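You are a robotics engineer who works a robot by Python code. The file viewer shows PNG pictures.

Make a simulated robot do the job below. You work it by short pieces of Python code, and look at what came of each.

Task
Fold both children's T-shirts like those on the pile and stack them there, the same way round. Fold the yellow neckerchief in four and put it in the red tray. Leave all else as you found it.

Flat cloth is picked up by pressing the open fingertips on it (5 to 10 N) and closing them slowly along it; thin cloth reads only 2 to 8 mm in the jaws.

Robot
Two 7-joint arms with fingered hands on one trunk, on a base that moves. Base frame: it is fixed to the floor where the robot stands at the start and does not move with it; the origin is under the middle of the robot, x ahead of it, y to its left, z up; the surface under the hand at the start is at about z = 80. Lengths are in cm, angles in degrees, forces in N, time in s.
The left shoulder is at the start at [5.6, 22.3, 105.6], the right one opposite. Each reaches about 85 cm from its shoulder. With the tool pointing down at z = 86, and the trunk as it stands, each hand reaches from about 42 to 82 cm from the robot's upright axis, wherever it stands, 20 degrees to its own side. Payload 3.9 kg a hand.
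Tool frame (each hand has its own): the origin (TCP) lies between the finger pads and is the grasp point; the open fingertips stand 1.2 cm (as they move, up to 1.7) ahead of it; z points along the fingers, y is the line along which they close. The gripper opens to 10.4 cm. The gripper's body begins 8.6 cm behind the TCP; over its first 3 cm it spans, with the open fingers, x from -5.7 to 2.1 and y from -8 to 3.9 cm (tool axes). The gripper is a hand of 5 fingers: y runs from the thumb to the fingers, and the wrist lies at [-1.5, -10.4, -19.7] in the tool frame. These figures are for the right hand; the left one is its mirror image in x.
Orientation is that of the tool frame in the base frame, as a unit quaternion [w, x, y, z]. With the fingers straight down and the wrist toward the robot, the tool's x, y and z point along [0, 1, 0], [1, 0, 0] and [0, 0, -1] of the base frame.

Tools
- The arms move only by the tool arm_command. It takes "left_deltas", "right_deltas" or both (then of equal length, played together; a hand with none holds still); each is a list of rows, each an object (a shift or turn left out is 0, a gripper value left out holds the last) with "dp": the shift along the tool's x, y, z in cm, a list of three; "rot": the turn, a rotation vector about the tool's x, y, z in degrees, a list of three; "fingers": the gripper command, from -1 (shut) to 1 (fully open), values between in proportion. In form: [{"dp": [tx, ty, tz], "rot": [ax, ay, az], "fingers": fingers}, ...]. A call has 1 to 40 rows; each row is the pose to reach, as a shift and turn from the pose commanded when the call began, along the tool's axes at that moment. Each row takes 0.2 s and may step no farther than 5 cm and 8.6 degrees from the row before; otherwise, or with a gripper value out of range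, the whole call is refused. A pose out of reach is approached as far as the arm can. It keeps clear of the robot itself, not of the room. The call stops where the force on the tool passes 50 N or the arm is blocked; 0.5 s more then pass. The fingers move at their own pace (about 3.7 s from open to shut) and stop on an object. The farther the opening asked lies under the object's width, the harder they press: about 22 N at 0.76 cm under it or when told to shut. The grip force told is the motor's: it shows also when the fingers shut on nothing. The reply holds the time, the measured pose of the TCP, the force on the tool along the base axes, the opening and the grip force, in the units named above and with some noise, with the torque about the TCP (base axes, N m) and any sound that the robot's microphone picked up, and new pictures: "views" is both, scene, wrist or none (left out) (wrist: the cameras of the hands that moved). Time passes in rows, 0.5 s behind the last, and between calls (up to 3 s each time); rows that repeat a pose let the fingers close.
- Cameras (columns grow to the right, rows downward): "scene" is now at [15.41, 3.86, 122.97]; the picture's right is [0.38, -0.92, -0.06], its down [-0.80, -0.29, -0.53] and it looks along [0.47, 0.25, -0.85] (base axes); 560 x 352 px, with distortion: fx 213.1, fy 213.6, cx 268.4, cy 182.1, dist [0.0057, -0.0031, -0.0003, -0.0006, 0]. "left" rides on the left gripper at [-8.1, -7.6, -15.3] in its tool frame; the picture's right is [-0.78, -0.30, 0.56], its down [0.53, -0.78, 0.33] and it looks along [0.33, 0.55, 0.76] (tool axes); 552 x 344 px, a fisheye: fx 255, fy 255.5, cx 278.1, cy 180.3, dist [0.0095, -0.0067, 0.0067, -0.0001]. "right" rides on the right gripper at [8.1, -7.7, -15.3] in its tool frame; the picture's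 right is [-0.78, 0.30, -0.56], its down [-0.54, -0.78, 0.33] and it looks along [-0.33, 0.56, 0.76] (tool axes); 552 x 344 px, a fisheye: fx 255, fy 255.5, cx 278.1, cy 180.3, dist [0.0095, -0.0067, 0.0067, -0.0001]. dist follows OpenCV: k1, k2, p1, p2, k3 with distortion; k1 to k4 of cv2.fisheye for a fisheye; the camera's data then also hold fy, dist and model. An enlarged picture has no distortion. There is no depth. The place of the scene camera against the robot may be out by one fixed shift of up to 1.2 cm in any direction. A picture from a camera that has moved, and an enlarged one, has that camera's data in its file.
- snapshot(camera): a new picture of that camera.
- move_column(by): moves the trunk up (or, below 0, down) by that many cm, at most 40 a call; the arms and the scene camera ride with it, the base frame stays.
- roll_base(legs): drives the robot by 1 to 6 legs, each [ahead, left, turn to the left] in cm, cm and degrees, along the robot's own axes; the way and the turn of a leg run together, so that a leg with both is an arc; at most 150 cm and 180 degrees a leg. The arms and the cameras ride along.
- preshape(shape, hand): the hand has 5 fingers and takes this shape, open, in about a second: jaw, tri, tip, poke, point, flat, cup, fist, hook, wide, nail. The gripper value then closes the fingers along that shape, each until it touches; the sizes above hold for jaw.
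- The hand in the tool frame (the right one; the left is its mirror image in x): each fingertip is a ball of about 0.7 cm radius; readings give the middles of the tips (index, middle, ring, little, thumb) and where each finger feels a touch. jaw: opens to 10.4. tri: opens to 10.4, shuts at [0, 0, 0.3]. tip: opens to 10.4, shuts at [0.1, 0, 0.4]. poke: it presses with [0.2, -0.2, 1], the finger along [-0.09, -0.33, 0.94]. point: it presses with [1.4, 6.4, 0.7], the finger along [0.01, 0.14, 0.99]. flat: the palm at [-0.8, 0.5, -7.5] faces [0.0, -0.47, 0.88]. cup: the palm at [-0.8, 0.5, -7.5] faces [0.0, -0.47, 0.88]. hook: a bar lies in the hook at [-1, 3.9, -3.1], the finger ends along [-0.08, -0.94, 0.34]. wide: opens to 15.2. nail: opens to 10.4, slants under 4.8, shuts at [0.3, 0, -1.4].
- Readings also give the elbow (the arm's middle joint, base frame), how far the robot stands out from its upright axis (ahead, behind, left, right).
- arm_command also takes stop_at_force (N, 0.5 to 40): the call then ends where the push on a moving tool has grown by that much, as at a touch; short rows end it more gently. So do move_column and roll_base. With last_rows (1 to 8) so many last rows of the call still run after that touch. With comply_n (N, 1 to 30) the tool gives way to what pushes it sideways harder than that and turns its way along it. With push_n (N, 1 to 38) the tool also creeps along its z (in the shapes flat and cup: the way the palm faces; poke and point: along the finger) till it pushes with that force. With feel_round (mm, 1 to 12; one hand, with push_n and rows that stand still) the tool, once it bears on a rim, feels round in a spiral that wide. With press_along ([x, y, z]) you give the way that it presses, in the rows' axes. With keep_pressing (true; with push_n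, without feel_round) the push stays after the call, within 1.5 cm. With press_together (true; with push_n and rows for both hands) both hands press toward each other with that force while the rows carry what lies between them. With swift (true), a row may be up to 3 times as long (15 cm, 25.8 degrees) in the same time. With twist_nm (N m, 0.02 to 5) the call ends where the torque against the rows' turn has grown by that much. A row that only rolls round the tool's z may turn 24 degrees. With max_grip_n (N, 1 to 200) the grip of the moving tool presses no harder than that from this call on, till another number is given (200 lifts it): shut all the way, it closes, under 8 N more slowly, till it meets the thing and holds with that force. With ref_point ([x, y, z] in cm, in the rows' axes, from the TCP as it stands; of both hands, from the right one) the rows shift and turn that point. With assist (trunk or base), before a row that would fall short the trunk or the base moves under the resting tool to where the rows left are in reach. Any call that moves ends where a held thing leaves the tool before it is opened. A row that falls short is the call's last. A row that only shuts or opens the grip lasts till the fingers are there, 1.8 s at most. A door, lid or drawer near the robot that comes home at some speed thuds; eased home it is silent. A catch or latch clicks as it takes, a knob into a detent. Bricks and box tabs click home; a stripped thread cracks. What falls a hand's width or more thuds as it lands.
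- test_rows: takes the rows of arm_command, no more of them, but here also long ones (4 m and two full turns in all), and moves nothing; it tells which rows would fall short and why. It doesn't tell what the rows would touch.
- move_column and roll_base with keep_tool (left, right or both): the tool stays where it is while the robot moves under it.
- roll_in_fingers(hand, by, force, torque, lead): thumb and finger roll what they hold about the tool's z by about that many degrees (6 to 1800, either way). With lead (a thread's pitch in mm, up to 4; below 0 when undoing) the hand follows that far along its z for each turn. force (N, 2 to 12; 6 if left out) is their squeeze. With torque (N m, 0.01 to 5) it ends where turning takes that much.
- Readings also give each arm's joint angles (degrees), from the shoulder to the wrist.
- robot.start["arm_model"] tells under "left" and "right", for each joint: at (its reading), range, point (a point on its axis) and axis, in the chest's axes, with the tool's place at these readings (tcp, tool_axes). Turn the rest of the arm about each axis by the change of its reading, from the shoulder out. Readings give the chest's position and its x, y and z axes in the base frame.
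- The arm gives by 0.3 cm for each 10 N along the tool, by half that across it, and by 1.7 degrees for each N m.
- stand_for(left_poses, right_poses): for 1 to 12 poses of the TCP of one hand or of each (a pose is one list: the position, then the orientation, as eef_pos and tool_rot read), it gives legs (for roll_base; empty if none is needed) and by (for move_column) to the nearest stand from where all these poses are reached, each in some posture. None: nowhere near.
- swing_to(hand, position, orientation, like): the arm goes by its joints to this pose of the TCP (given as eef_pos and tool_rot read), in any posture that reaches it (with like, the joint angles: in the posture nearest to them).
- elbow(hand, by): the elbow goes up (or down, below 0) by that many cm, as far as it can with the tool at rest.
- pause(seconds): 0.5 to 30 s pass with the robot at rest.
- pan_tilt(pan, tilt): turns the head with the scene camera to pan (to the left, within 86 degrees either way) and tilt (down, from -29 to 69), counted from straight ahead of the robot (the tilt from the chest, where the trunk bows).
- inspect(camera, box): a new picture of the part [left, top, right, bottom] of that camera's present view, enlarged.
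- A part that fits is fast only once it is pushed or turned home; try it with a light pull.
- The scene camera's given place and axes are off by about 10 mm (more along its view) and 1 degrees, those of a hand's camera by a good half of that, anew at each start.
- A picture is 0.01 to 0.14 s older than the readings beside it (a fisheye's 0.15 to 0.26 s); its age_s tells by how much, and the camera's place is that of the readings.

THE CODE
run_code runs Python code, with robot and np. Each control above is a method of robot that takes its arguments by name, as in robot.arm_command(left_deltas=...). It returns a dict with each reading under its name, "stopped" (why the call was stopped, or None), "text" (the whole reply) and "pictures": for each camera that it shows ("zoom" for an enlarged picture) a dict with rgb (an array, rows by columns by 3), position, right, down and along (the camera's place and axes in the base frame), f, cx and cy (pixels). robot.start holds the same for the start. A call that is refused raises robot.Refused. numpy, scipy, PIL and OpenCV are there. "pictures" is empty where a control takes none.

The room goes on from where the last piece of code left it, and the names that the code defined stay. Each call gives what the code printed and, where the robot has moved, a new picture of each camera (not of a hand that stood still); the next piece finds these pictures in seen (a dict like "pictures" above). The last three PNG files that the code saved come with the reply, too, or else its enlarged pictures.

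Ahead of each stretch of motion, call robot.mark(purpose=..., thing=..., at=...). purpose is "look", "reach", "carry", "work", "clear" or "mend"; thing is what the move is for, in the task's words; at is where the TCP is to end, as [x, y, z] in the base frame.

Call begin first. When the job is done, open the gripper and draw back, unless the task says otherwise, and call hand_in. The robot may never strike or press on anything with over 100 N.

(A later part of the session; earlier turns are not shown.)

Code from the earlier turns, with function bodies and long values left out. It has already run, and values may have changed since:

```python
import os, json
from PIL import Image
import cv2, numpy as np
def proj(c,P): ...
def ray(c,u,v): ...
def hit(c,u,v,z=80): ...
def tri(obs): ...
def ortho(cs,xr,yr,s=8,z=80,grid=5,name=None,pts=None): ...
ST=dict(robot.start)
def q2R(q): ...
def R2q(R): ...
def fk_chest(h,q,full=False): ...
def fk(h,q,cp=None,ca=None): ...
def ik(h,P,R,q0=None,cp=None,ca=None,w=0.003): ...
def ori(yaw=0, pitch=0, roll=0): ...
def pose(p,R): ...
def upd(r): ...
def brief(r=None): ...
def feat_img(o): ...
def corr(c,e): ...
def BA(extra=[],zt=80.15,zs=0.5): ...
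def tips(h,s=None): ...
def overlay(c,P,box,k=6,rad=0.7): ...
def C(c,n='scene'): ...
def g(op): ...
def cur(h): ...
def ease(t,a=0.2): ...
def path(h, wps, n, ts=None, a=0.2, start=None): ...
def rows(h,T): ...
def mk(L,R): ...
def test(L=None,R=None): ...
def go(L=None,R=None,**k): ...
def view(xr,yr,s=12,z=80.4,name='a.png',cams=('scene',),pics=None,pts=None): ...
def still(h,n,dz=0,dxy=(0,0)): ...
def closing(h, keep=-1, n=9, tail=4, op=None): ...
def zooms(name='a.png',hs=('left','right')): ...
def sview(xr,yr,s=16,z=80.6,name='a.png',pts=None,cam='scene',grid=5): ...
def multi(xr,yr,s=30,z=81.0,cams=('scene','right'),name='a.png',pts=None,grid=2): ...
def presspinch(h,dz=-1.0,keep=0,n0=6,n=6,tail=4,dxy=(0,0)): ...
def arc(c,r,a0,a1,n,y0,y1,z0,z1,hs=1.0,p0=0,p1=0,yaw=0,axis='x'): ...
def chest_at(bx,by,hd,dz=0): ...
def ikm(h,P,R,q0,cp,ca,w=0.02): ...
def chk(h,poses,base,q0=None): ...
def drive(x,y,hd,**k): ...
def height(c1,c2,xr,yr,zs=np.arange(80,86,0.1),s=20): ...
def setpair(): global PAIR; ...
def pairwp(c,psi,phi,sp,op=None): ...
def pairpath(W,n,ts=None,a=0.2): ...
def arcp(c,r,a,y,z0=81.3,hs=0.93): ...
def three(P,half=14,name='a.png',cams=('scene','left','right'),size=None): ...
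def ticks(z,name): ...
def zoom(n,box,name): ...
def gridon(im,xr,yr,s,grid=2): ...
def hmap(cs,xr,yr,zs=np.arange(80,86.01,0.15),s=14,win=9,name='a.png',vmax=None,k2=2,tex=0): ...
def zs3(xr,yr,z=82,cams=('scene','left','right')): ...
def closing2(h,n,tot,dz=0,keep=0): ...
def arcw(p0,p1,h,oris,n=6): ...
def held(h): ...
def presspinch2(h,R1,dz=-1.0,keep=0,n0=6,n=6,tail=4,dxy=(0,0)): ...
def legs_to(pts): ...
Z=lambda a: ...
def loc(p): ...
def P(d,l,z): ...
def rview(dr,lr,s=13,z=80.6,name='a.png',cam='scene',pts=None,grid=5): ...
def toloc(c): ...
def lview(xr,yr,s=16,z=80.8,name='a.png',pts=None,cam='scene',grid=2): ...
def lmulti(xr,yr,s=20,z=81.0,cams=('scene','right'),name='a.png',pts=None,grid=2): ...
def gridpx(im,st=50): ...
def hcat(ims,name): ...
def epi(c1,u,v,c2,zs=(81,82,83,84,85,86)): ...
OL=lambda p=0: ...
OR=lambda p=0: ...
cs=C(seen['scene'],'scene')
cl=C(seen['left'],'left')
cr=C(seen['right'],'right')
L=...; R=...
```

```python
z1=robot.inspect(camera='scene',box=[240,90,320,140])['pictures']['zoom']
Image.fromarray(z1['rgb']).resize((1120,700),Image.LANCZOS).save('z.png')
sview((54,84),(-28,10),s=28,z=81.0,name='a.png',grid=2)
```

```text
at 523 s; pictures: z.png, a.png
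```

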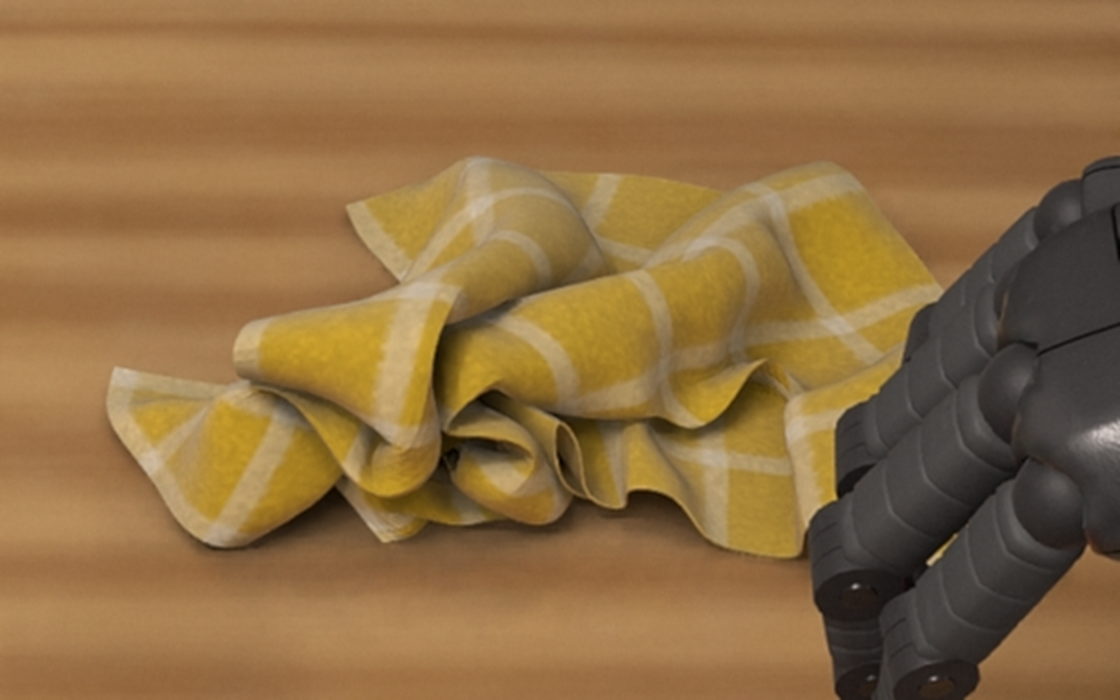

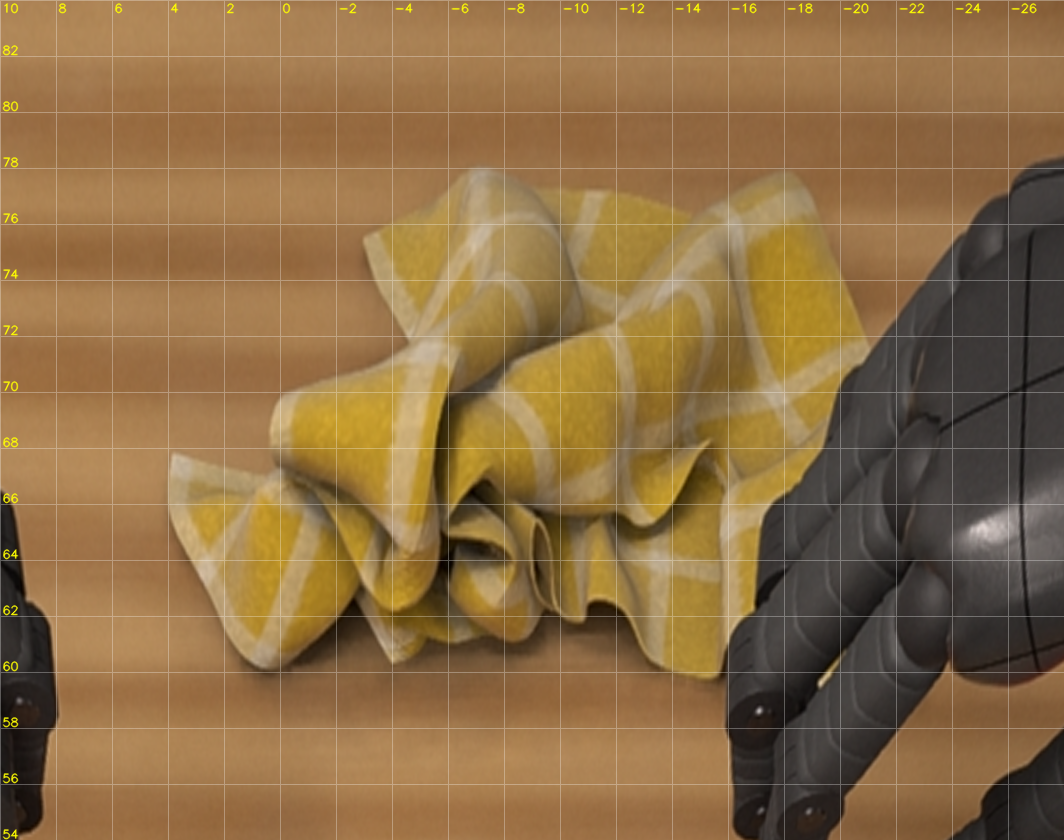

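```python
for base in [(3,-8,-8,0),(3,-10,-15,0),(3,-10,-15,-6),(3,-8,-8,-8)]:
    print(base)
    chk('left',[((74.5,-5,81.3),ori(-20,0,0)),((74.5,-5,81.3),ori(-60,0,0))],base,q0=[50,5,-40,50,10,-65,30])
    chk('right',[((61.5,-20,81.3),ori(0,0,0)),((61.5,-20,81.3),ori(45,0,0))],base,q0=[40,25,-40,80,20,-65,30])
p=robot.snapshot(camera='scene')['pictures']['scene']; c=C(p,'scene')
print('right foot',hit(c,334,273,2),'chair seat near',hit(c,345,318,45),hit(c,395,300,45),hit(c,470,290,80))
Image.fromarray(p['rgb']).resize((1120,704),Image.LANCZOS).save('s.png')
```

```text
(3, -8, -8, 0)
   l [74. -5. 81.] err 0.0 margin 19 [ 64.   0. -34.  21.  31. -43.  -1.] el [ 37.   9. 108.]
   l [74. -5. 81.] err 3.1 margin 5 [ 69.   1. -19.   7.  53. -52. -66.] el [ 38.   9. 111.]
   r [ 62. -20.  81.] err 0.0 margin 31 [ 47.   8. -50.  68.  17. -65.  36.] el [ 25. -37.  99.]
   r [ 62. -20.  81.] err 0.0 margin 33 [ 51.  10. -45.  56.  55. -58. -28.] el [ 26. -38. 102.]
(3, -10, -15, 0)
   l [74. -5. 81.] err 0.0 margin 39 [ 53.  16. -33.  45.  31. -52.   7.] el [ 37.  12. 103.]
   l [74. -5. 81.] err 0.8 margin 6 [ 68.   9. -16.   8.  54. -55. -68.] el [ 41.   8. 111.]
   r [ 62. -20.  81.] err 0.0 margin 21 [ 51.  -2. -55.  58.  18. -61.  36.] el [ 24. -36. 101.]
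   r [ 62. -20.  81.] err 0.0 margin 21 [ 56.  -2. -49.  43.  57. -55. -34.] el [ 26. -37. 104.]
(3, -10, -15, -6)
   l [74. -5. 81.] err 0.0 margin 41 [ 55.  18. -33.  54.  31. -62.   9.] el [38. 13. 98.]
   l [74. -5. 81.] err 0.0 margin 23 [ 66.  13. -23.  25.  56. -65. -55.] el [ 41.  10. 104.]
   r [ 62. -20.  81.] err 0.0 margin 23 [ 55.  -0. -55.  65.  21. -70.  36.] el [ 25. -37.  97.]
   r [ 62. -20.  81.] err 0.0 margin 24 [ 60.   1. -51.  52.  57. -62. -26.] el [ 27. -38.  99.]
(3, -8, -8, -8)
   l [74. -5. 81.] err 0.0 margin 29 [ 64.   6. -36.  40.  31. -59.   6.] el [ 37.  12. 100.]
   l [74. -5. 81.] err 1.4 margin 5 [ 76.   1. -21.   7.  53. -59. -61.] el [ 39.   9. 107.]
   r [ 62. -20.  81.] err 0.0 margin 33 [ 52.  10. -49.  77.  22. -76.  37.] el [ 27. -38.  94.]
   r [ 62. -20.  81.] err 0.0 margin 36 [ 56.  13. -46.  65.  56. -67. -21.] el [ 28. -40.  96.]
right foot [ 22.66 -44.79   2.  ] chair seat near [ -1.38 -32.73  45.  ] [  4.27 -53.51  45.  ] [  3.14 -54.17  80.  ]
at 523 s; pictures: s.png
```

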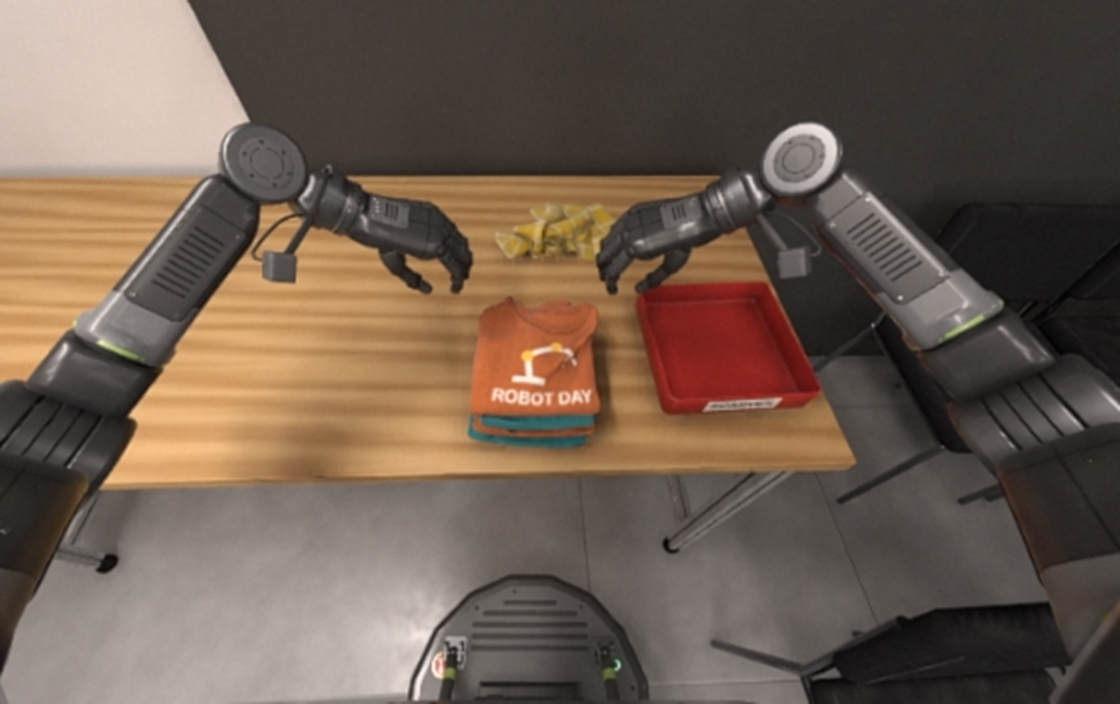

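```python
robot.mark(purpose='reach',thing='yellow neckerchief, two adjacent corners',at=[74.5,-5,82.5])
def rel(d,l,z,b=None):
    b=np.array(ST['robot x, y, heading']) if b is None else b; t=np.radians(b[2]); return np.array([b[0]+d*np.cos(t)-l*np.sin(t),b[1]+d*np.sin(t)+l*np.cos(t),z])
L=path('left',[(rel(59,24,96),ori(-11,5,0),2.4)],15); R=path('right',[(rel(52,-1,97),ori(24,5,0),2.4)],15)
print(test(L,R)[:80])
r=go(L,R)
r=drive(3,-10,-15)
cs3=multi((54,84),(-28,10),s=16,z=81.0,name='a.png',grid=2,cams=('scene','left','right'))
```

```text
left max step 1.19 6.5
right max step 0.93 5.7
every row is in reach
left fingertips at the last pose, as now bent (base frame): [[47.9, 19.2, 95.8], [48.2, 20.9, 95.8], [48.5, 22.6, 96.2], [48.9, 24.0, 97.4], [44.2, 20.6, 95.5]]
right fingertips at the last pose, as now bent (base frame): [[40.2, -3.2, 96.8], [40.9, -4.7, 96.8], [41.5, -6.3, 97.2], [42.2, -7.7, 98.4], [36.8, -5.3, 96.5]]
every row is in reach
left fingertips at the last pose, as now bent (base frame)
t 526.5 stopped: None
l [46.13, 20.23, 95.92] F [-0.2, -0.4, 0.1] op 2.37 g 0.0 q [48.5, 37.5, -36.4, 92.6, 40.8, -72.5, 21.6] el [9.6, 38.4, 104.5]
r [38.61, -4.52, 96.96] F [0.2, -0.1, -0.9] op 2.42 g 0.1 q [58.6, 22.2, -58.4, 101.8, 36.2, -78.2, 38.3] el [14.4, -36.1, 105.6]
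t 528.8 stopped: None
l [66.08, -1.81, 95.99] F [-0.1, 0.2, 0.5] op 2.37 g 0.0 q [48.7, 37.5, -36.5, 92.6, 40.8, -72.7, 21.5] el [35.0, 24.5, 104.6]
r [52.85, -24.06, 97.01] F [0.2, -0.2, -0.9] op 2.42 g 0.1 q [58.6, 22.2, -58.4, 101.9, 36.2, -78.2, 38.2] el [21.8, -49.0, 105.6]
base [3.16, -9.66, -14.6]
at 529 s; pictures: scene, right, left, a.png
```

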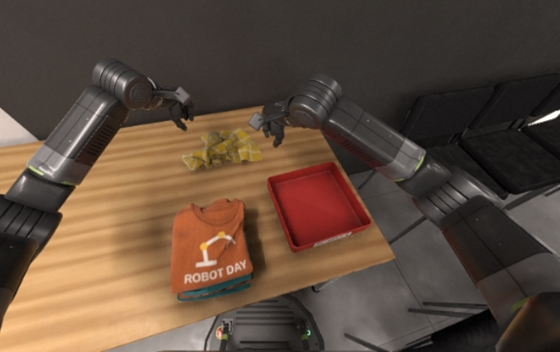

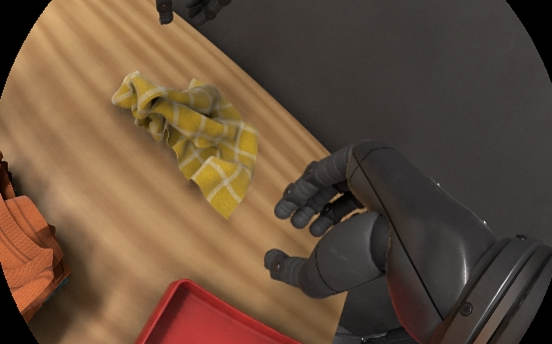

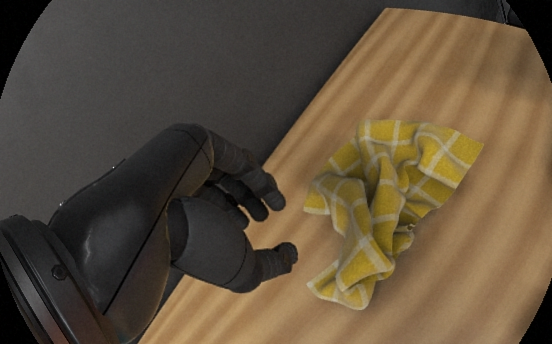

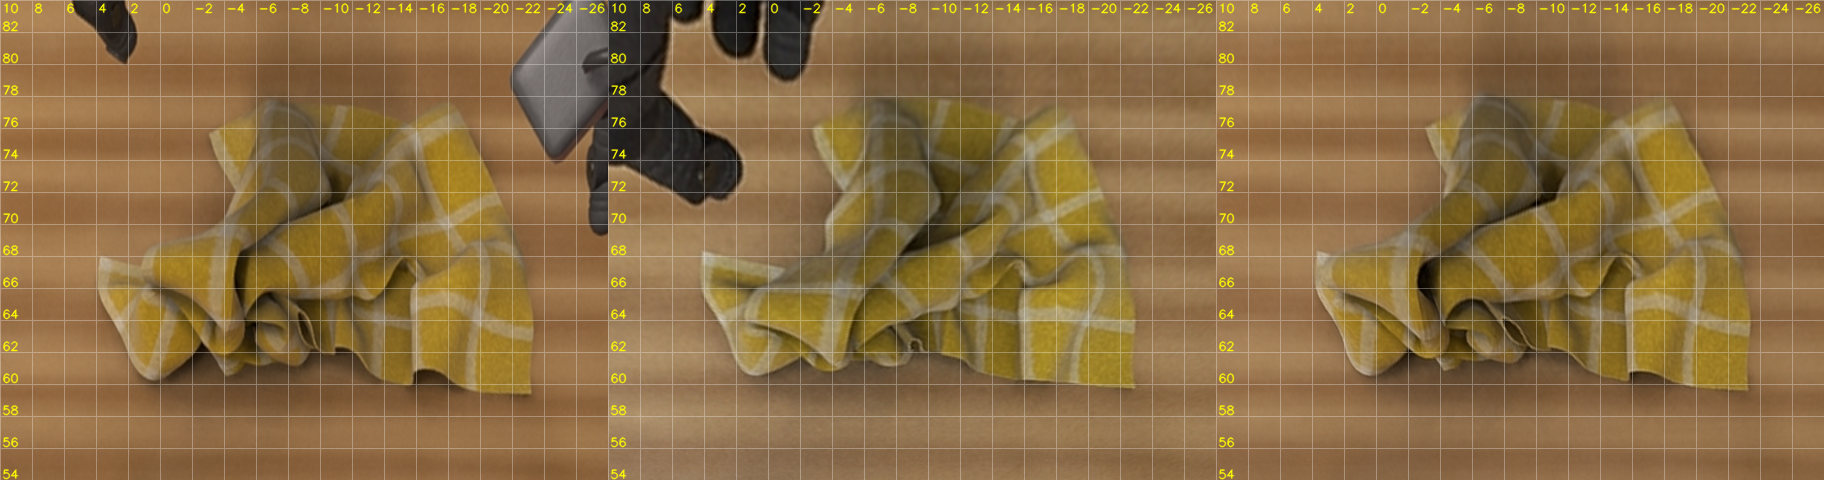

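```python
zl=robot.inspect(camera='left',box=[290,110,495,315])['pictures']['zoom']
zl2=robot.inspect(camera='left',box=[295,140,385,230])['pictures']['zoom']
zr=robot.inspect(camera='right',box=[105,62,265,222])['pictures']['zoom']
hcat([zl['rgb'],zl2['rgb'],zr['rgb']],'z.png')
cs_=[cs3['left'],cs3['right'],cs3['scene']]
H,Q=hmap(cs_,(57,80),(-25,6),zs=np.arange(80,87.01,0.15),s=12,name='a.png')
```

```text
at 529 s; pictures: z.png, a.png
```

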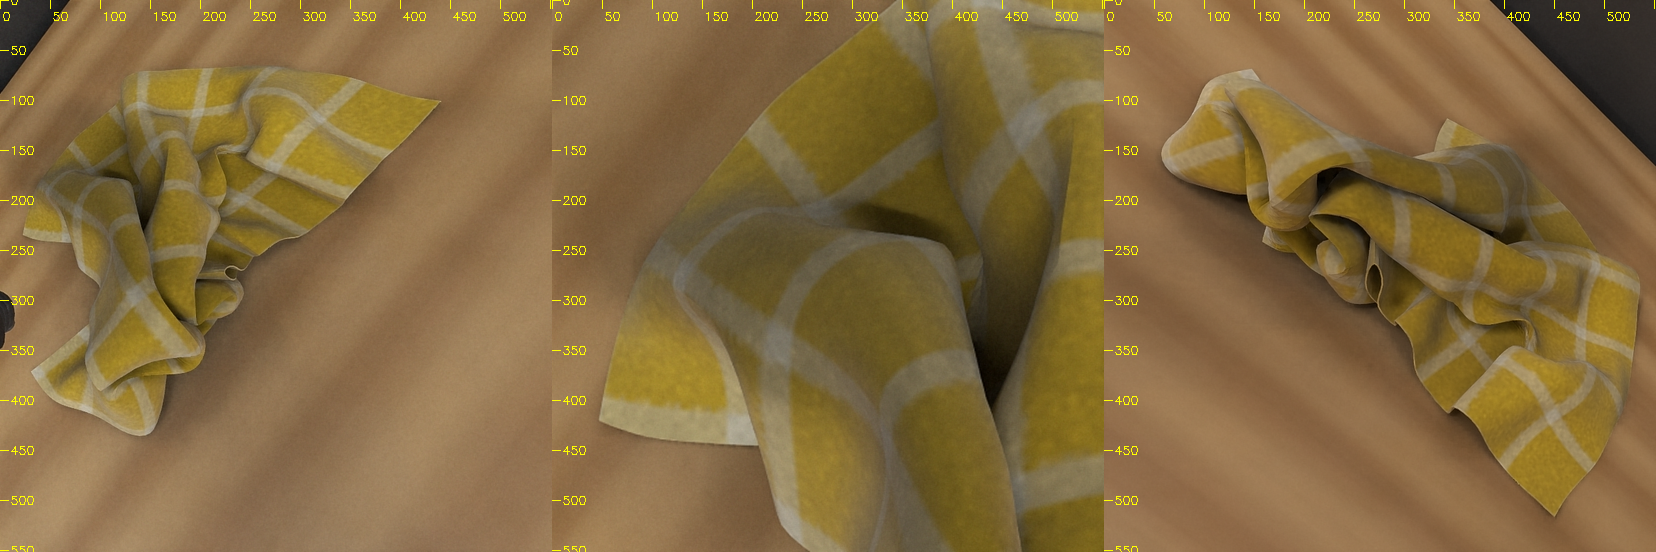

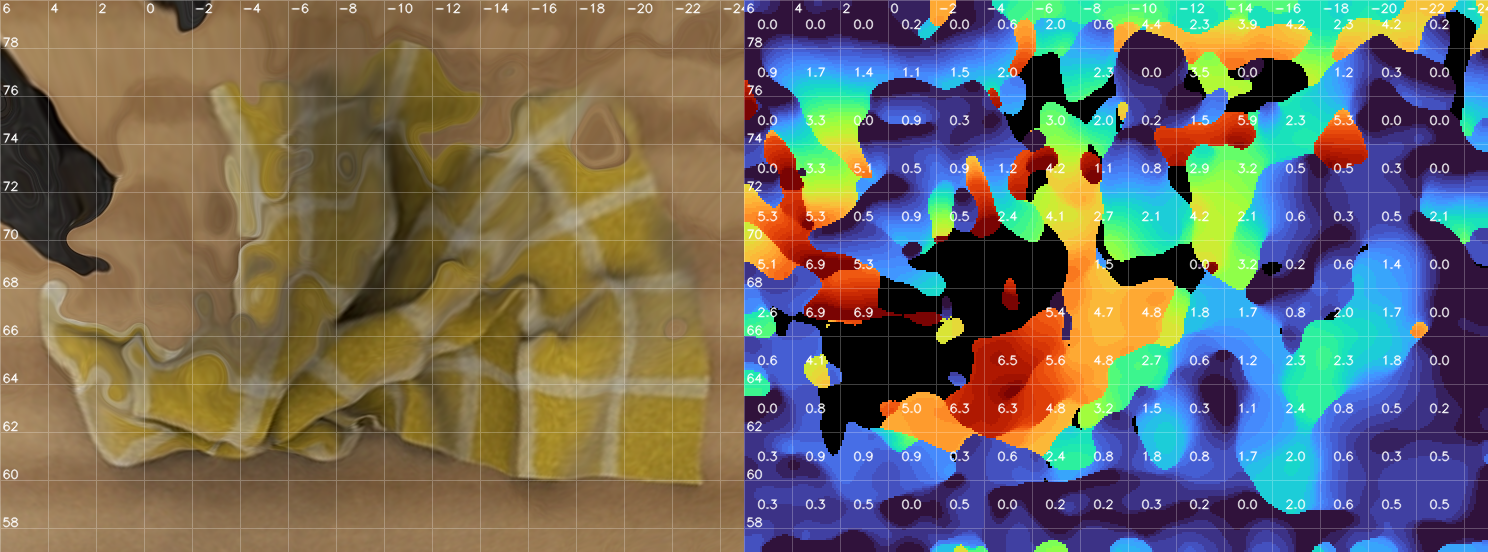

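```python
RL=ori(-38,0,0); RR=ori(0,0,0)
gL=np.array([75.5,-5.6,84.3]); gR=np.array([62.8,-21.0,83.2])
L=path('left',[(gL+[-1.5,0.7,5],RL,2.3),(gL,RL,2.3)],10); R=path('right',[(gR+[-1.5,-0.3,5],RR,2.5),(gR,RR,2.5)],10)
print(test(L,R)[:300])
r=go(L,R)
pts=[t for h in ('left','right') for t in tips(h)[[0,1,4]]]; print(np.round(pts,1))
sview((68,82),(-12,2),s=40,z=80.4,name='t1.png',cam='left',pts=pts,grid=2); sview((56,70),(-27,-13),s=40,z=80.4,name='t2.png',cam='right',pts=pts,grid=2)
Image.fromarray(np.hstack([np.array(Image.open('t1.png')),np.array(Image.open('t2.png'))])).save('a.png'); os.remove('t1.png'); os.remove('t2.png')
zooms('z.png')
```

```text
left max step 2.18 2.6
right max step 2.37 2.1
every row is in reach
left fingertips at the last pose, as now bent (base frame): [[76.6, -7.3, 83.9], [77.7, -6.0, 83.9], [78.7, -4.6, 84.3], [79.8, -3.6, 85.5], [73.9, -4.4, 84.0]]
right fingertips at the last pose, as now bent (base frame): [[64.7, -20.4, 82.8], [64.8, -22.1, 82.8], [64.7, -23.8, 83.2], [65.0, -25.3, 84.4], [60.8, -21.0, 82.9]]
every row is in reach
left fingertips at the last pose, as now bent (base frame): [[76.6, -7.3, 83.9], [77.7, -6.0, 83.9], [78.7, -4.6, 84.3], [79.8, -3.6, 85.5], [73.9, -4.4, 84.0]]
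right fingertips at the last pose, as now bent (base frame): [[64.7, -20.4, 82.8], [64.8, -22.1, 82.8], [64.7, -23.8,
t 532.0 stopped: None
l [75.49, -5.69, 84.29] F [-0.2, 0.3, 0.5] op 2.35 g 0.1 q [61.3, 16.7, -39.7, 36.3, 53.6, -52.4, -20.0] el [39.5, 12.1, 107.0]
r [62.85, -20.96, 83.18] F [0.0, 0.0, -0.5] op 2.46 g 0.1 q [57.3, 1.0, -62.7, 57.4, 25.9, -60.5, 38.7] el [25.9, -37.7, 103.9]
[[ 76.6  -7.3  83.9]
 [ 77.7  -6.   83.9]
 [ 73.9  -4.5  84. ]
 [ 64.8 -20.4  82.7]
 [ 64.9 -22.1  82.7]
 [ 60.8 -21.   82.9]]
at 532 s; pictures: scene, right, left, a.png, z.png
```

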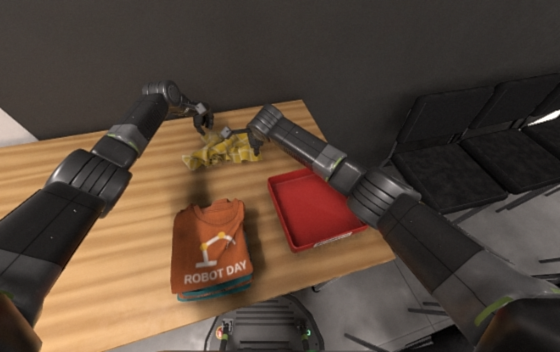

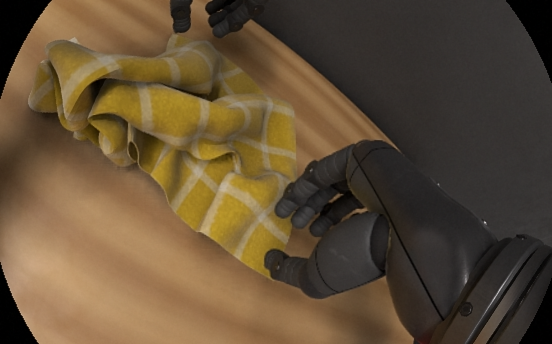

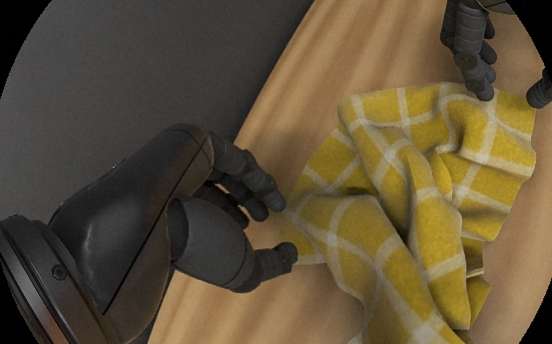

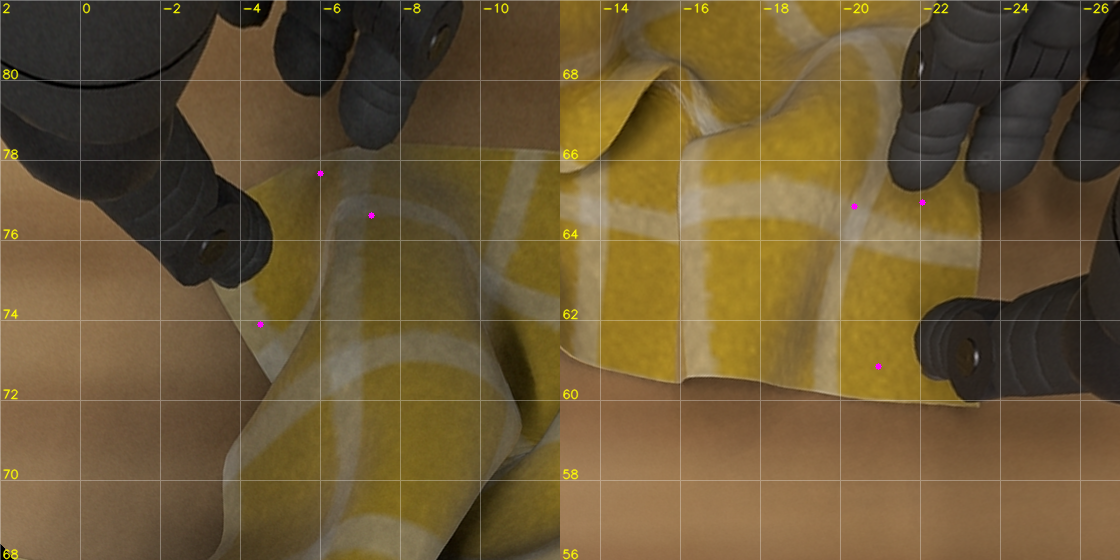

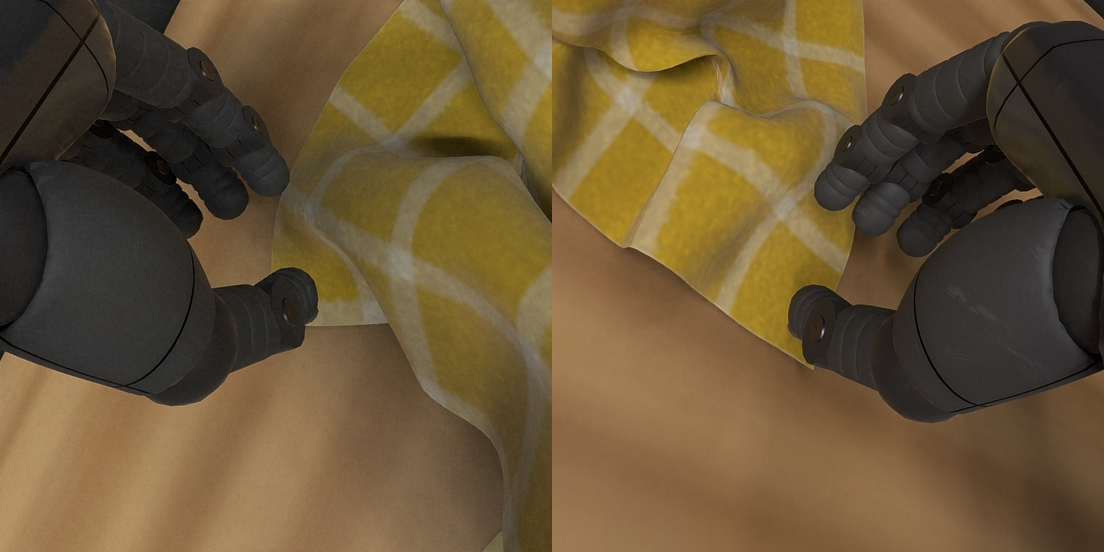

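```python
r=go(presspinch('left',dz=-2.7,keep=0,n0=7,n=7,dxy=(0.1,-0.35)),presspinch('right',dz=-1.6,keep=0,n0=7,n=7,dxy=(0.2,-0.3)),push_n=7)
print(held('left'),held('right'))
zooms('z.png')
```

```text
t 536.9 stopped: None
l [75.67, -6.24, 81.24] F [-1.9, -0.2, 8.0] op 0.28 g 21.7 q [62.8, 11.9, -37.9, 23.8, 55.9, -46.2, -28.1] el [39.7, 9.3, 107.5]
r [63.18, -21.17, 81.11] F [0.5, 1.1, 7.0] op 0.48 g 21.6 q [56.3, -0.3, -62.7, 52.6, 25.2, -55.9, 37.6] el [25.8, -36.8, 103.5]
True True
at 537 s; pictures: scene, right, left, z.png
```

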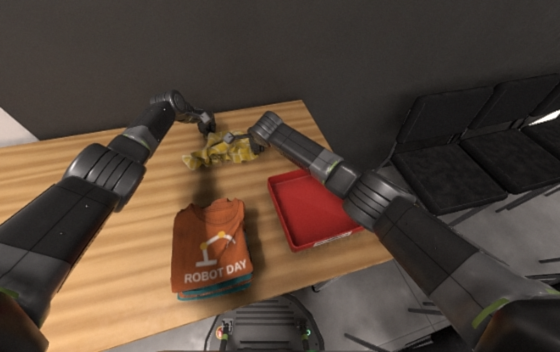

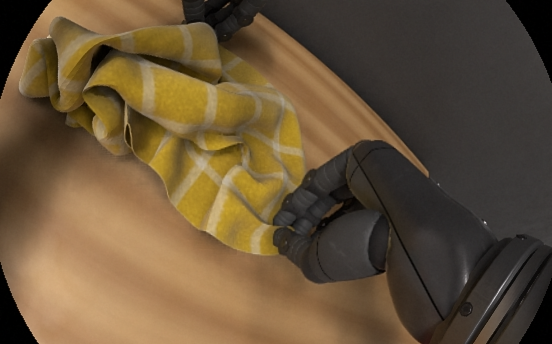

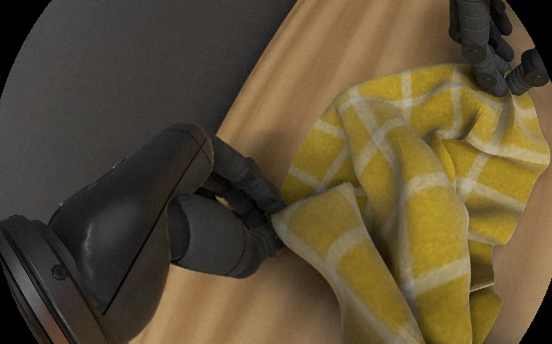

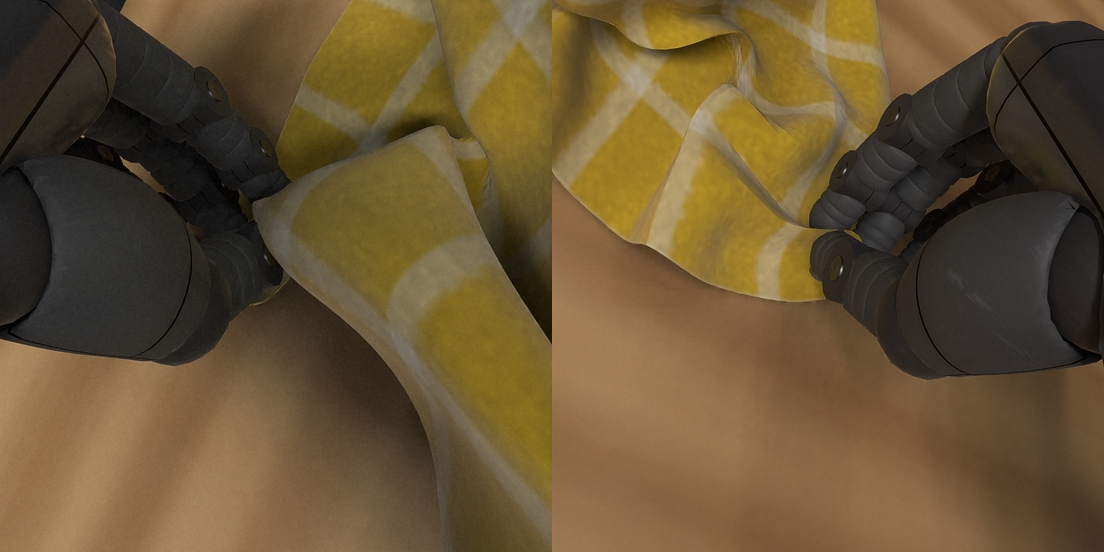

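```python
robot.mark(purpose='work',thing='yellow neckerchief: lift and spread',at=[62,-8,120])
b=np.array(ST['robot x, y, heading']); hd=b[2]
L=path('left',[((75,-5.5,88),ori(-40,3,0),None),(rel(66,19,104),ori(hd-38,8,-5),None),(rel(61,15,120),ori(hd-48,12,-5),None)],22)
R=path('right',[((62.8,-22.5,88),ori(5,3,0),None),(rel(60,-4,104),ori(hd+40,8,5),None),(rel(60,-11,120),ori(hd+55,12,5),None)],22)
print(test(L,R)[:80]); print(np.round([np.linalg.norm(l[0]-r_[0]) for l,r_ in zip(L,R)],1))
r=go(L,R)
p=robot.snapshot(camera='scene')['pictures']['scene']
Image.fromarray(p['rgb']).resize((1120,704),Image.LANCZOS).save('s.png')
```

```text
left max step 2.33 2.1
right max step 2.4 3.0
every row is in reach
left fingertips at the last pose, as now bent (base frame): [[65.9, -11.8, 119.3], [67.1, -10.4, 119.3], [68.7, -9.7, 119.3], [70.1, -9.0, 120.4], [65.9, -10.4, 119.3]]
right fingertips at the last pose, as now bent (base frame): [[58.9, -34.5, 119.5], [59.8, -35.9, 119.4], [60.7, -37.3, 119.4], [61.8, -38.5, 120.5], [58.4, -35.6, 119.6]]
every row is in reach
left fingertips at the last pose, as now bent (base frame)
[19.5 19.7 20.  20.4 20.9 21.3 21.7 22.1 22.4 22.8 23.2 23.5 23.9 24.2 24.5 24.8 25.1 25.4 25.7 25.9 26.  26. ]
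t 541.9 stopped: None
l [66.06, -10.77, 119.58] F [-0.5, 0.3, 0.2] op 0.18 g 22.6 q [80.4, 23.7, -30.4, 66.6, 72.9, -88.7, -16.3] el [42.4, 15.6, 117.3]
r [58.57, -35.57, 119.6] F [0.2, -0.3, -1.1] op 0.14 g 22.8 q [83.5, 22.9, -38.6, 64.9, 81.9, -85.2, -18.8] el [25.4, -50.7, 118.8]
at 542 s; pictures: scene, right, left, s.png
```

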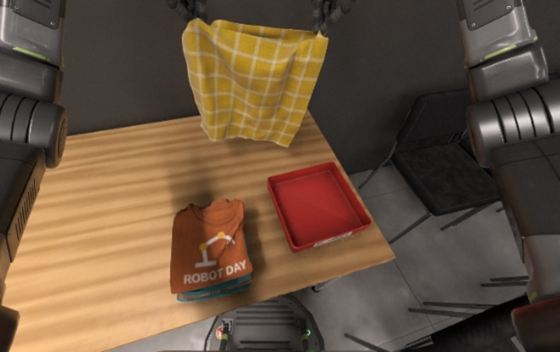

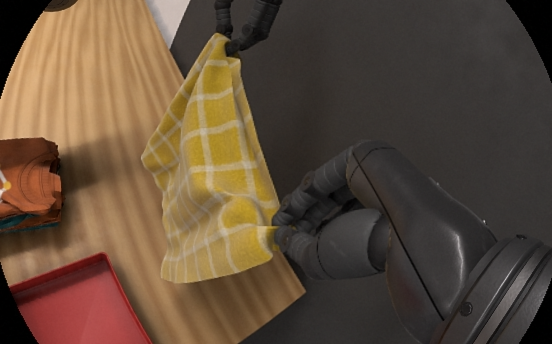

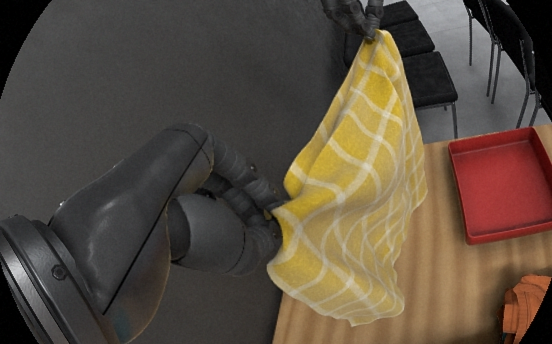

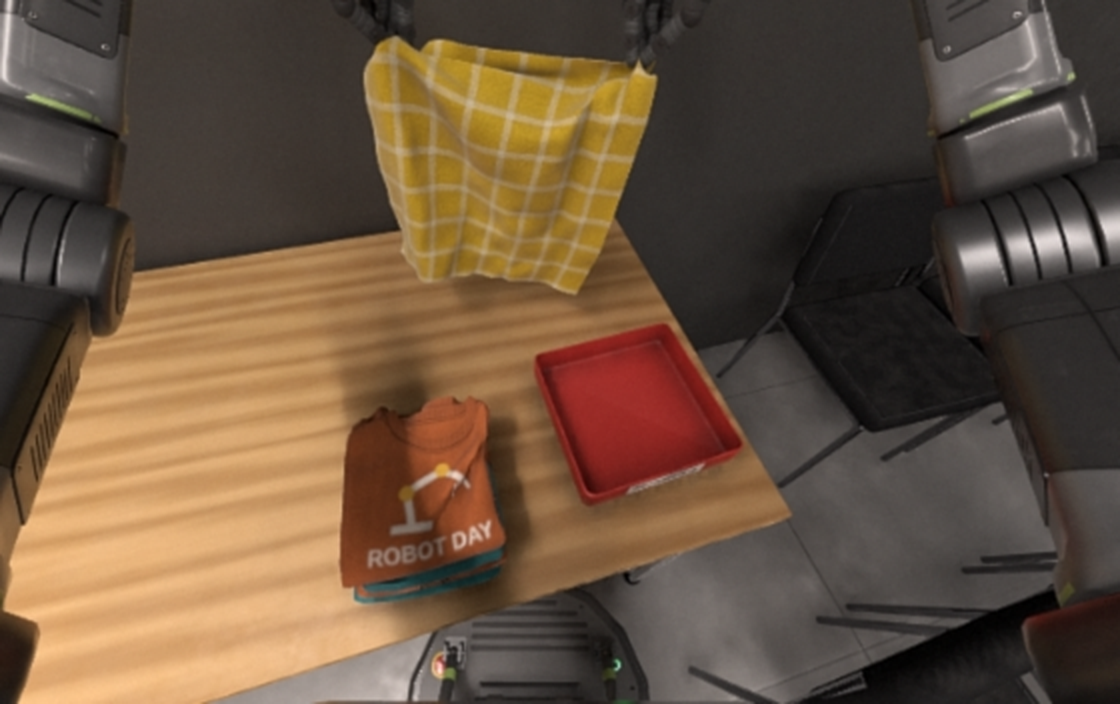

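```python
robot.mark(purpose='carry',thing='yellow neckerchief to the free table',at=[47,55,120])
lg=legs_to([(0,30,0),(-13,53,0)]); print(lg)
r=upd(robot.roll_base(legs=lg)); brief(); print(ST['robot x, y, heading'])
zs_=robot.inspect(camera='scene',box=[170,5,345,160])['pictures']['zoom']
zl=robot.inspect(camera='left',box=[240,20,440,335])['pictures']['zoom']
zr=robot.inspect(camera='right',box=[120,20,320,300])['pictures']['zoom']
hcat([zs_['rgb'],zl['rgb'],zr['rgb']],'z.png')
```

```text
[[-8.18597915394789, 39.04382785307656, 14.600000000000001], [-13.0, 23.0, 0.0]]
t 546.6 stopped: None
l [48.73, 68.0, 119.52] F [-0.5, -0.2, -0.1] op 0.18 g 22.2 q [80.2, 23.8, -30.4, 66.8, 73.0, -88.7, -16.3] el [19.2, 87.6, 117.3]
r [47.71, 42.11, 119.55] F [0.1, -0.5, -1.0] op 0.14 g 22.3 q [83.5, 22.8, -38.7, 64.9, 81.8, -85.1, -18.7] el [19.4, 19.2, 118.8]
[-12.41, 53.42, -0.1]
at 547 s; pictures: scene, right, left, z.png
```

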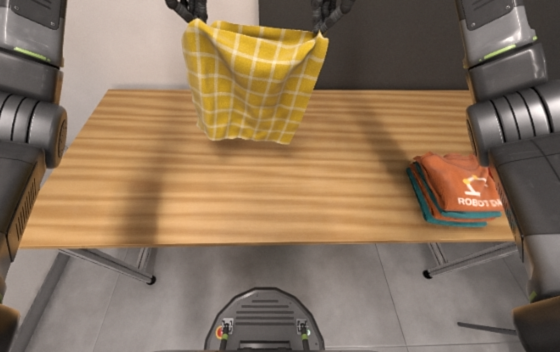

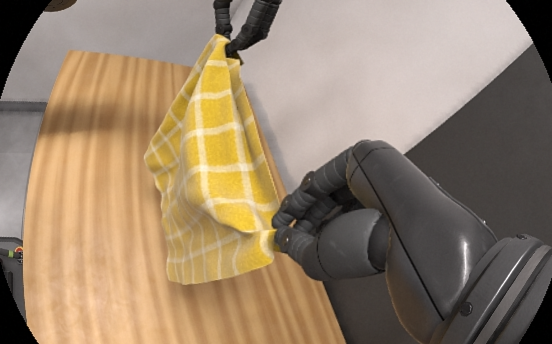

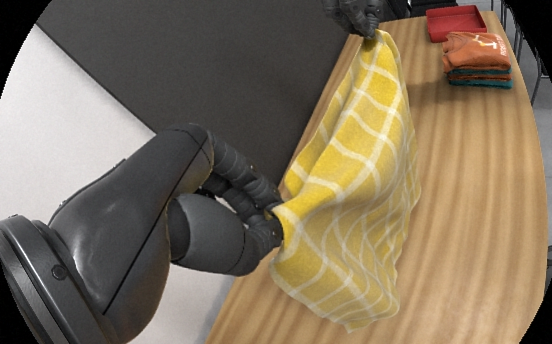

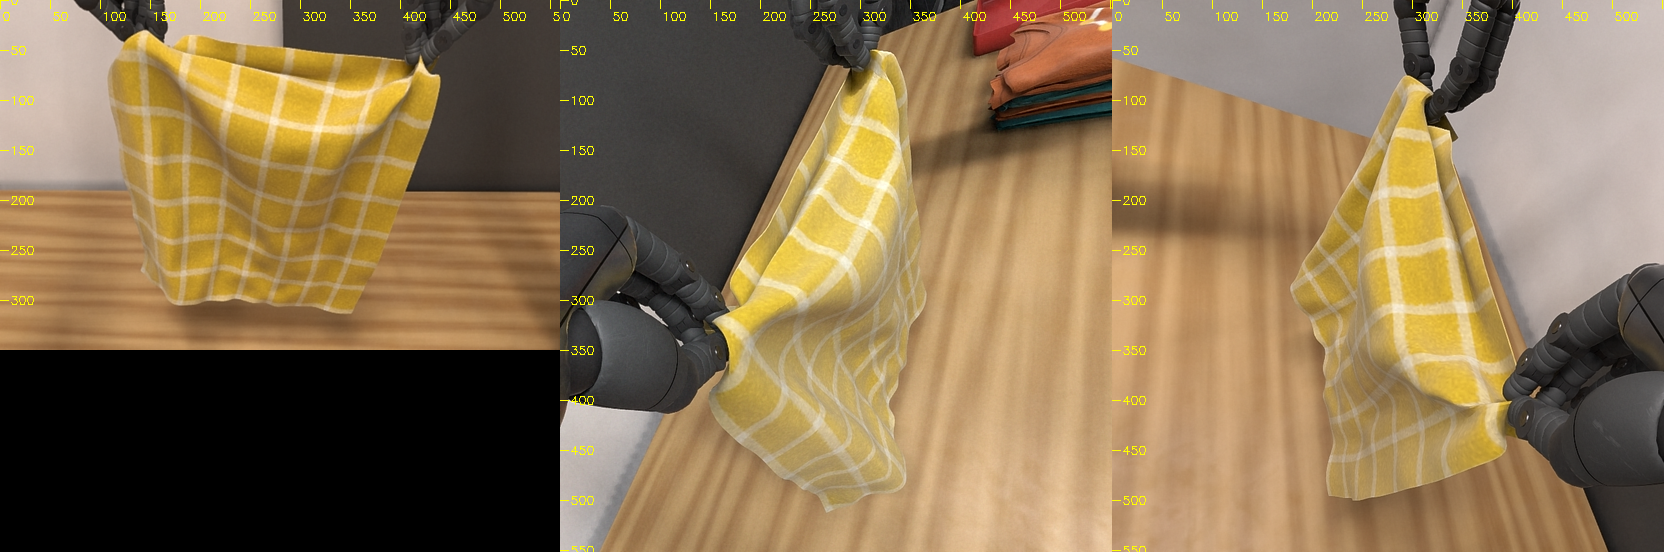

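```python
cs=C(zs_,'scene'); cl=C(zl,'left'); cr=C(zr,'right')
for nm,a_,b_ in [('LB corner',(142,270),(cl,268,510)),('bulge',(176,303),(cl,344,488)),('RB corner',(352,312),(cr,240,499)),('RB corner',(352,312),(cr,215,497))]:
    print(nm,tri([(cs,*a_),b_]))
print(tri([(cs,292,93),(cl,290,225)]))
for u,v in [(192,40),(242,42),(288,48),(330,54),(372,58)]:
    d=ray(cs,u,v); p=np.asarray(cs['position']); print(np.round(p+d*(50.5-p[0])/d[0],1))
```

```text
LB corner (array([48.69, 74.75, 93.08]), [0.19565253866800303, 0.19565253866802157])
bulge (array([42.91, 69.55, 92.54]), [0.3902815965811768, 0.3902815965811842])
RB corner (array([48.81, 45.08, 85.44]), [0.03462240721101342, 0.0346224072110227])
RB corner (array([45.69, 45.46, 88.54]), [0.07828776071923534, 0.07828776071921327])
(array([ 46.62,  54.77, 115.53]), [1.3425057594872092, 1.3425057594871985])
[ 50.5  63.3 119.4]
[ 50.5  58.6 119.3]
[ 50.5  54.3 118.9]
[ 50.5  50.3 118.5]
[ 50.5  46.2 118.2]
at 547 s; pictures: none, as the robot has not moved
```

```python
robot.mark(purpose='work',thing='yellow neckerchief: lay it out flat',at=[64,55,82])
setpair()
W=[((34,55,119),0,3,26.6),((24.5,55,116),0,6,27.0),((32,55,110.5),0,3,27.0),((40,55,103),0,-2,27.0),((47,55,94),0,-5,27.0),((53,55,85.5),0,-8,27.0)]
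L,R=pairpath(W,32,ts=[13,25,34,45,56,66],a=0.12)
print(test(L,R)[:400])
```

```text
centre [ 48.22  55.05 119.53] psi -2.3 spacing 25.91
left max step 2.97 1.1
right max step 2.97 1.1
right hand would fall short: row 31, 32 (row 31: the arm is stretched; short by 0.9 cm and 0.0 degrees; the last pose is in reach with the trunk moved by -15.0 cm; with assist the robot looks for a place from which the rows are in reach)
left fingertips at the last pose, as now bent (base frame): [[53.3, 67.4, 85.3], [53.9, 69.2, 85.2], [55.1, 70.4, 85.0], [56.5, 71.4, 85.9], [53.0, 68.7, 85.5]]
right fingertips at the last pose, as now bent (base frame): [[53.0, 42.6, 85.4], [54.2, 41.5, 85.1], [55.4, 40.3, 85.0], [56.8, 39.4, 85.9], [52.9, 41.5, 85.5]]
right hand would fall short: row 31, 32 (row 31: the arm is stretched; short by 0.9 cm and 0.0 degrees; the last pose is in reach with the trunk moved by -15.0 cm; with assist the robot looks for a place from which the rows are in reach)
left fingertips at the last pose, as now bent (base frame): [[53.3, 67.4, 85.3], [53.9, 69.2, 85.2], [55.1, 70.4, 85.0], [56.5, 71.4, 85.9], [53.0, 68.7, 85.5]]
r
at 547 s; pictures: scene
```

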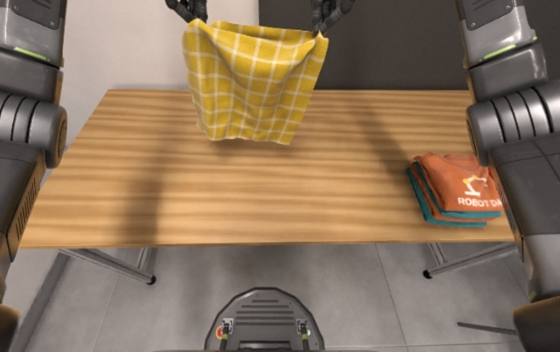

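```python
W=[((34,54.5,119),0,3,26.6),((24.5,54.5,116),0,6,27.0),((32,54.5,110.5),0,3,27.0),((40,54.5,103),0,0,27.0),((46.5,54.5,94.5),0,-2,27.0),((51,54.5,87),0,-4,27.0)]
L,R=pairpath(W,31,ts=[13,25,34,45,55,64],a=0.12)
t=test(L,R); print(t[:80])
if 'fall short' not in t:
    r=go(L,R)
    sview((14,70),(28,82),s=14,z=80.5,name='a.png')
```

```text
left max step 2.95 0.8
right max step 2.95 0.8
every row is in reach
left fingertips at the last pose, as now bent (base frame): [[51.3, 66.9, 86.8], [51.9, 68.7, 86.8], [53.2, 69.9, 86.6], [54.4, 70.9, 87.6], [50.9, 68.2, 87.0]]
right fingertips at the last pose, as now bent (base frame): [[51.0, 42.1, 86.8], [52.2, 41.0, 86.6], [53.4, 39.8, 86.6], [54.8, 38.9, 87.6], [50.9, 41.0, 87.0]]
every row is in reach
left fingertips at the last pose, as now bent (base frame)
t 556.8 stopped: None
l [51.03, 68.05, 86.92] F [-0.3, -1.1, 0.4] op 0.18 g 21.9 q [52.7, 19.5, -31.7, 53.4, 69.3, -62.6, -38.1] el [14.6, 85.3, 103.3]
r [50.97, 41.05, 87.04] F [-0.1, 0.9, -0.7] op 0.14 g 22.4 q [60.0, 15.3, -38.1, 39.9, 81.3, -65.3, -53.4] el [16.9, 23.3, 106.1]
at 557 s; pictures: scene, right, left, a.png
```

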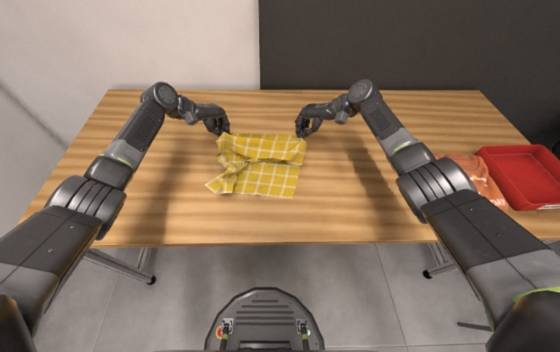

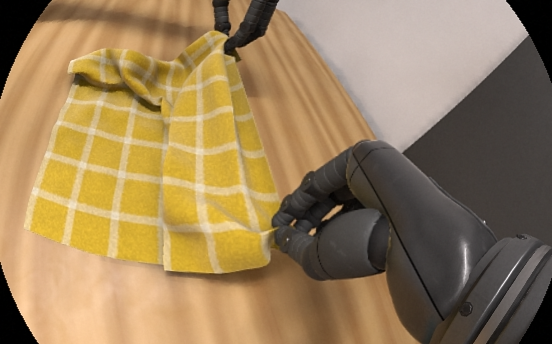

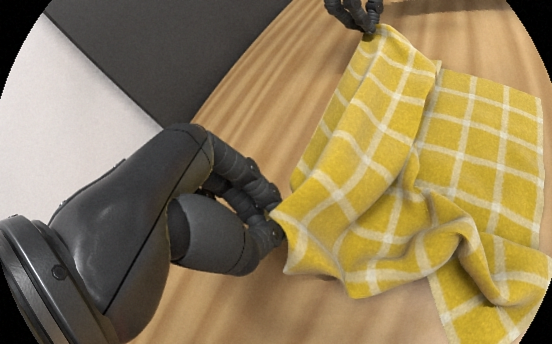

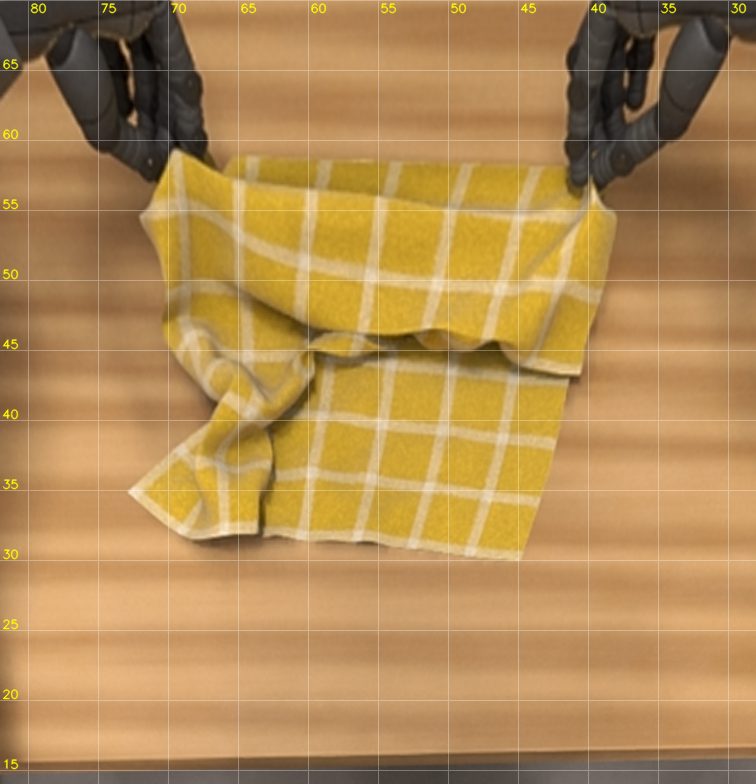

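```python
r=drive(2.8,53.4,0)
setpair()
sview((24,80),(28,82),s=14,z=80.5,name='a.png')
```

```text
t 559.4 stopped: None
l [66.22, 68.06, 87.02] F [-0.2, -1.2, 0.4] op 0.18 g 22.2 q [52.7, 19.7, -31.7, 53.6, 69.3, -62.7, -38.0] el [29.8, 85.3, 103.2]
r [66.18, 41.0, 87.04] F [0.0, 0.8, -0.8] op 0.14 g 21.9 q [59.9, 15.3, -38.1, 39.9, 81.3, -65.3, -53.4] el [32.2, 23.2, 106.1]
base [2.61, 52.97, -0.4]
centre [66.2  54.53 87.03] psi -0.1 spacing 27.06
at 559 s; pictures: scene, right, left, a.png
```

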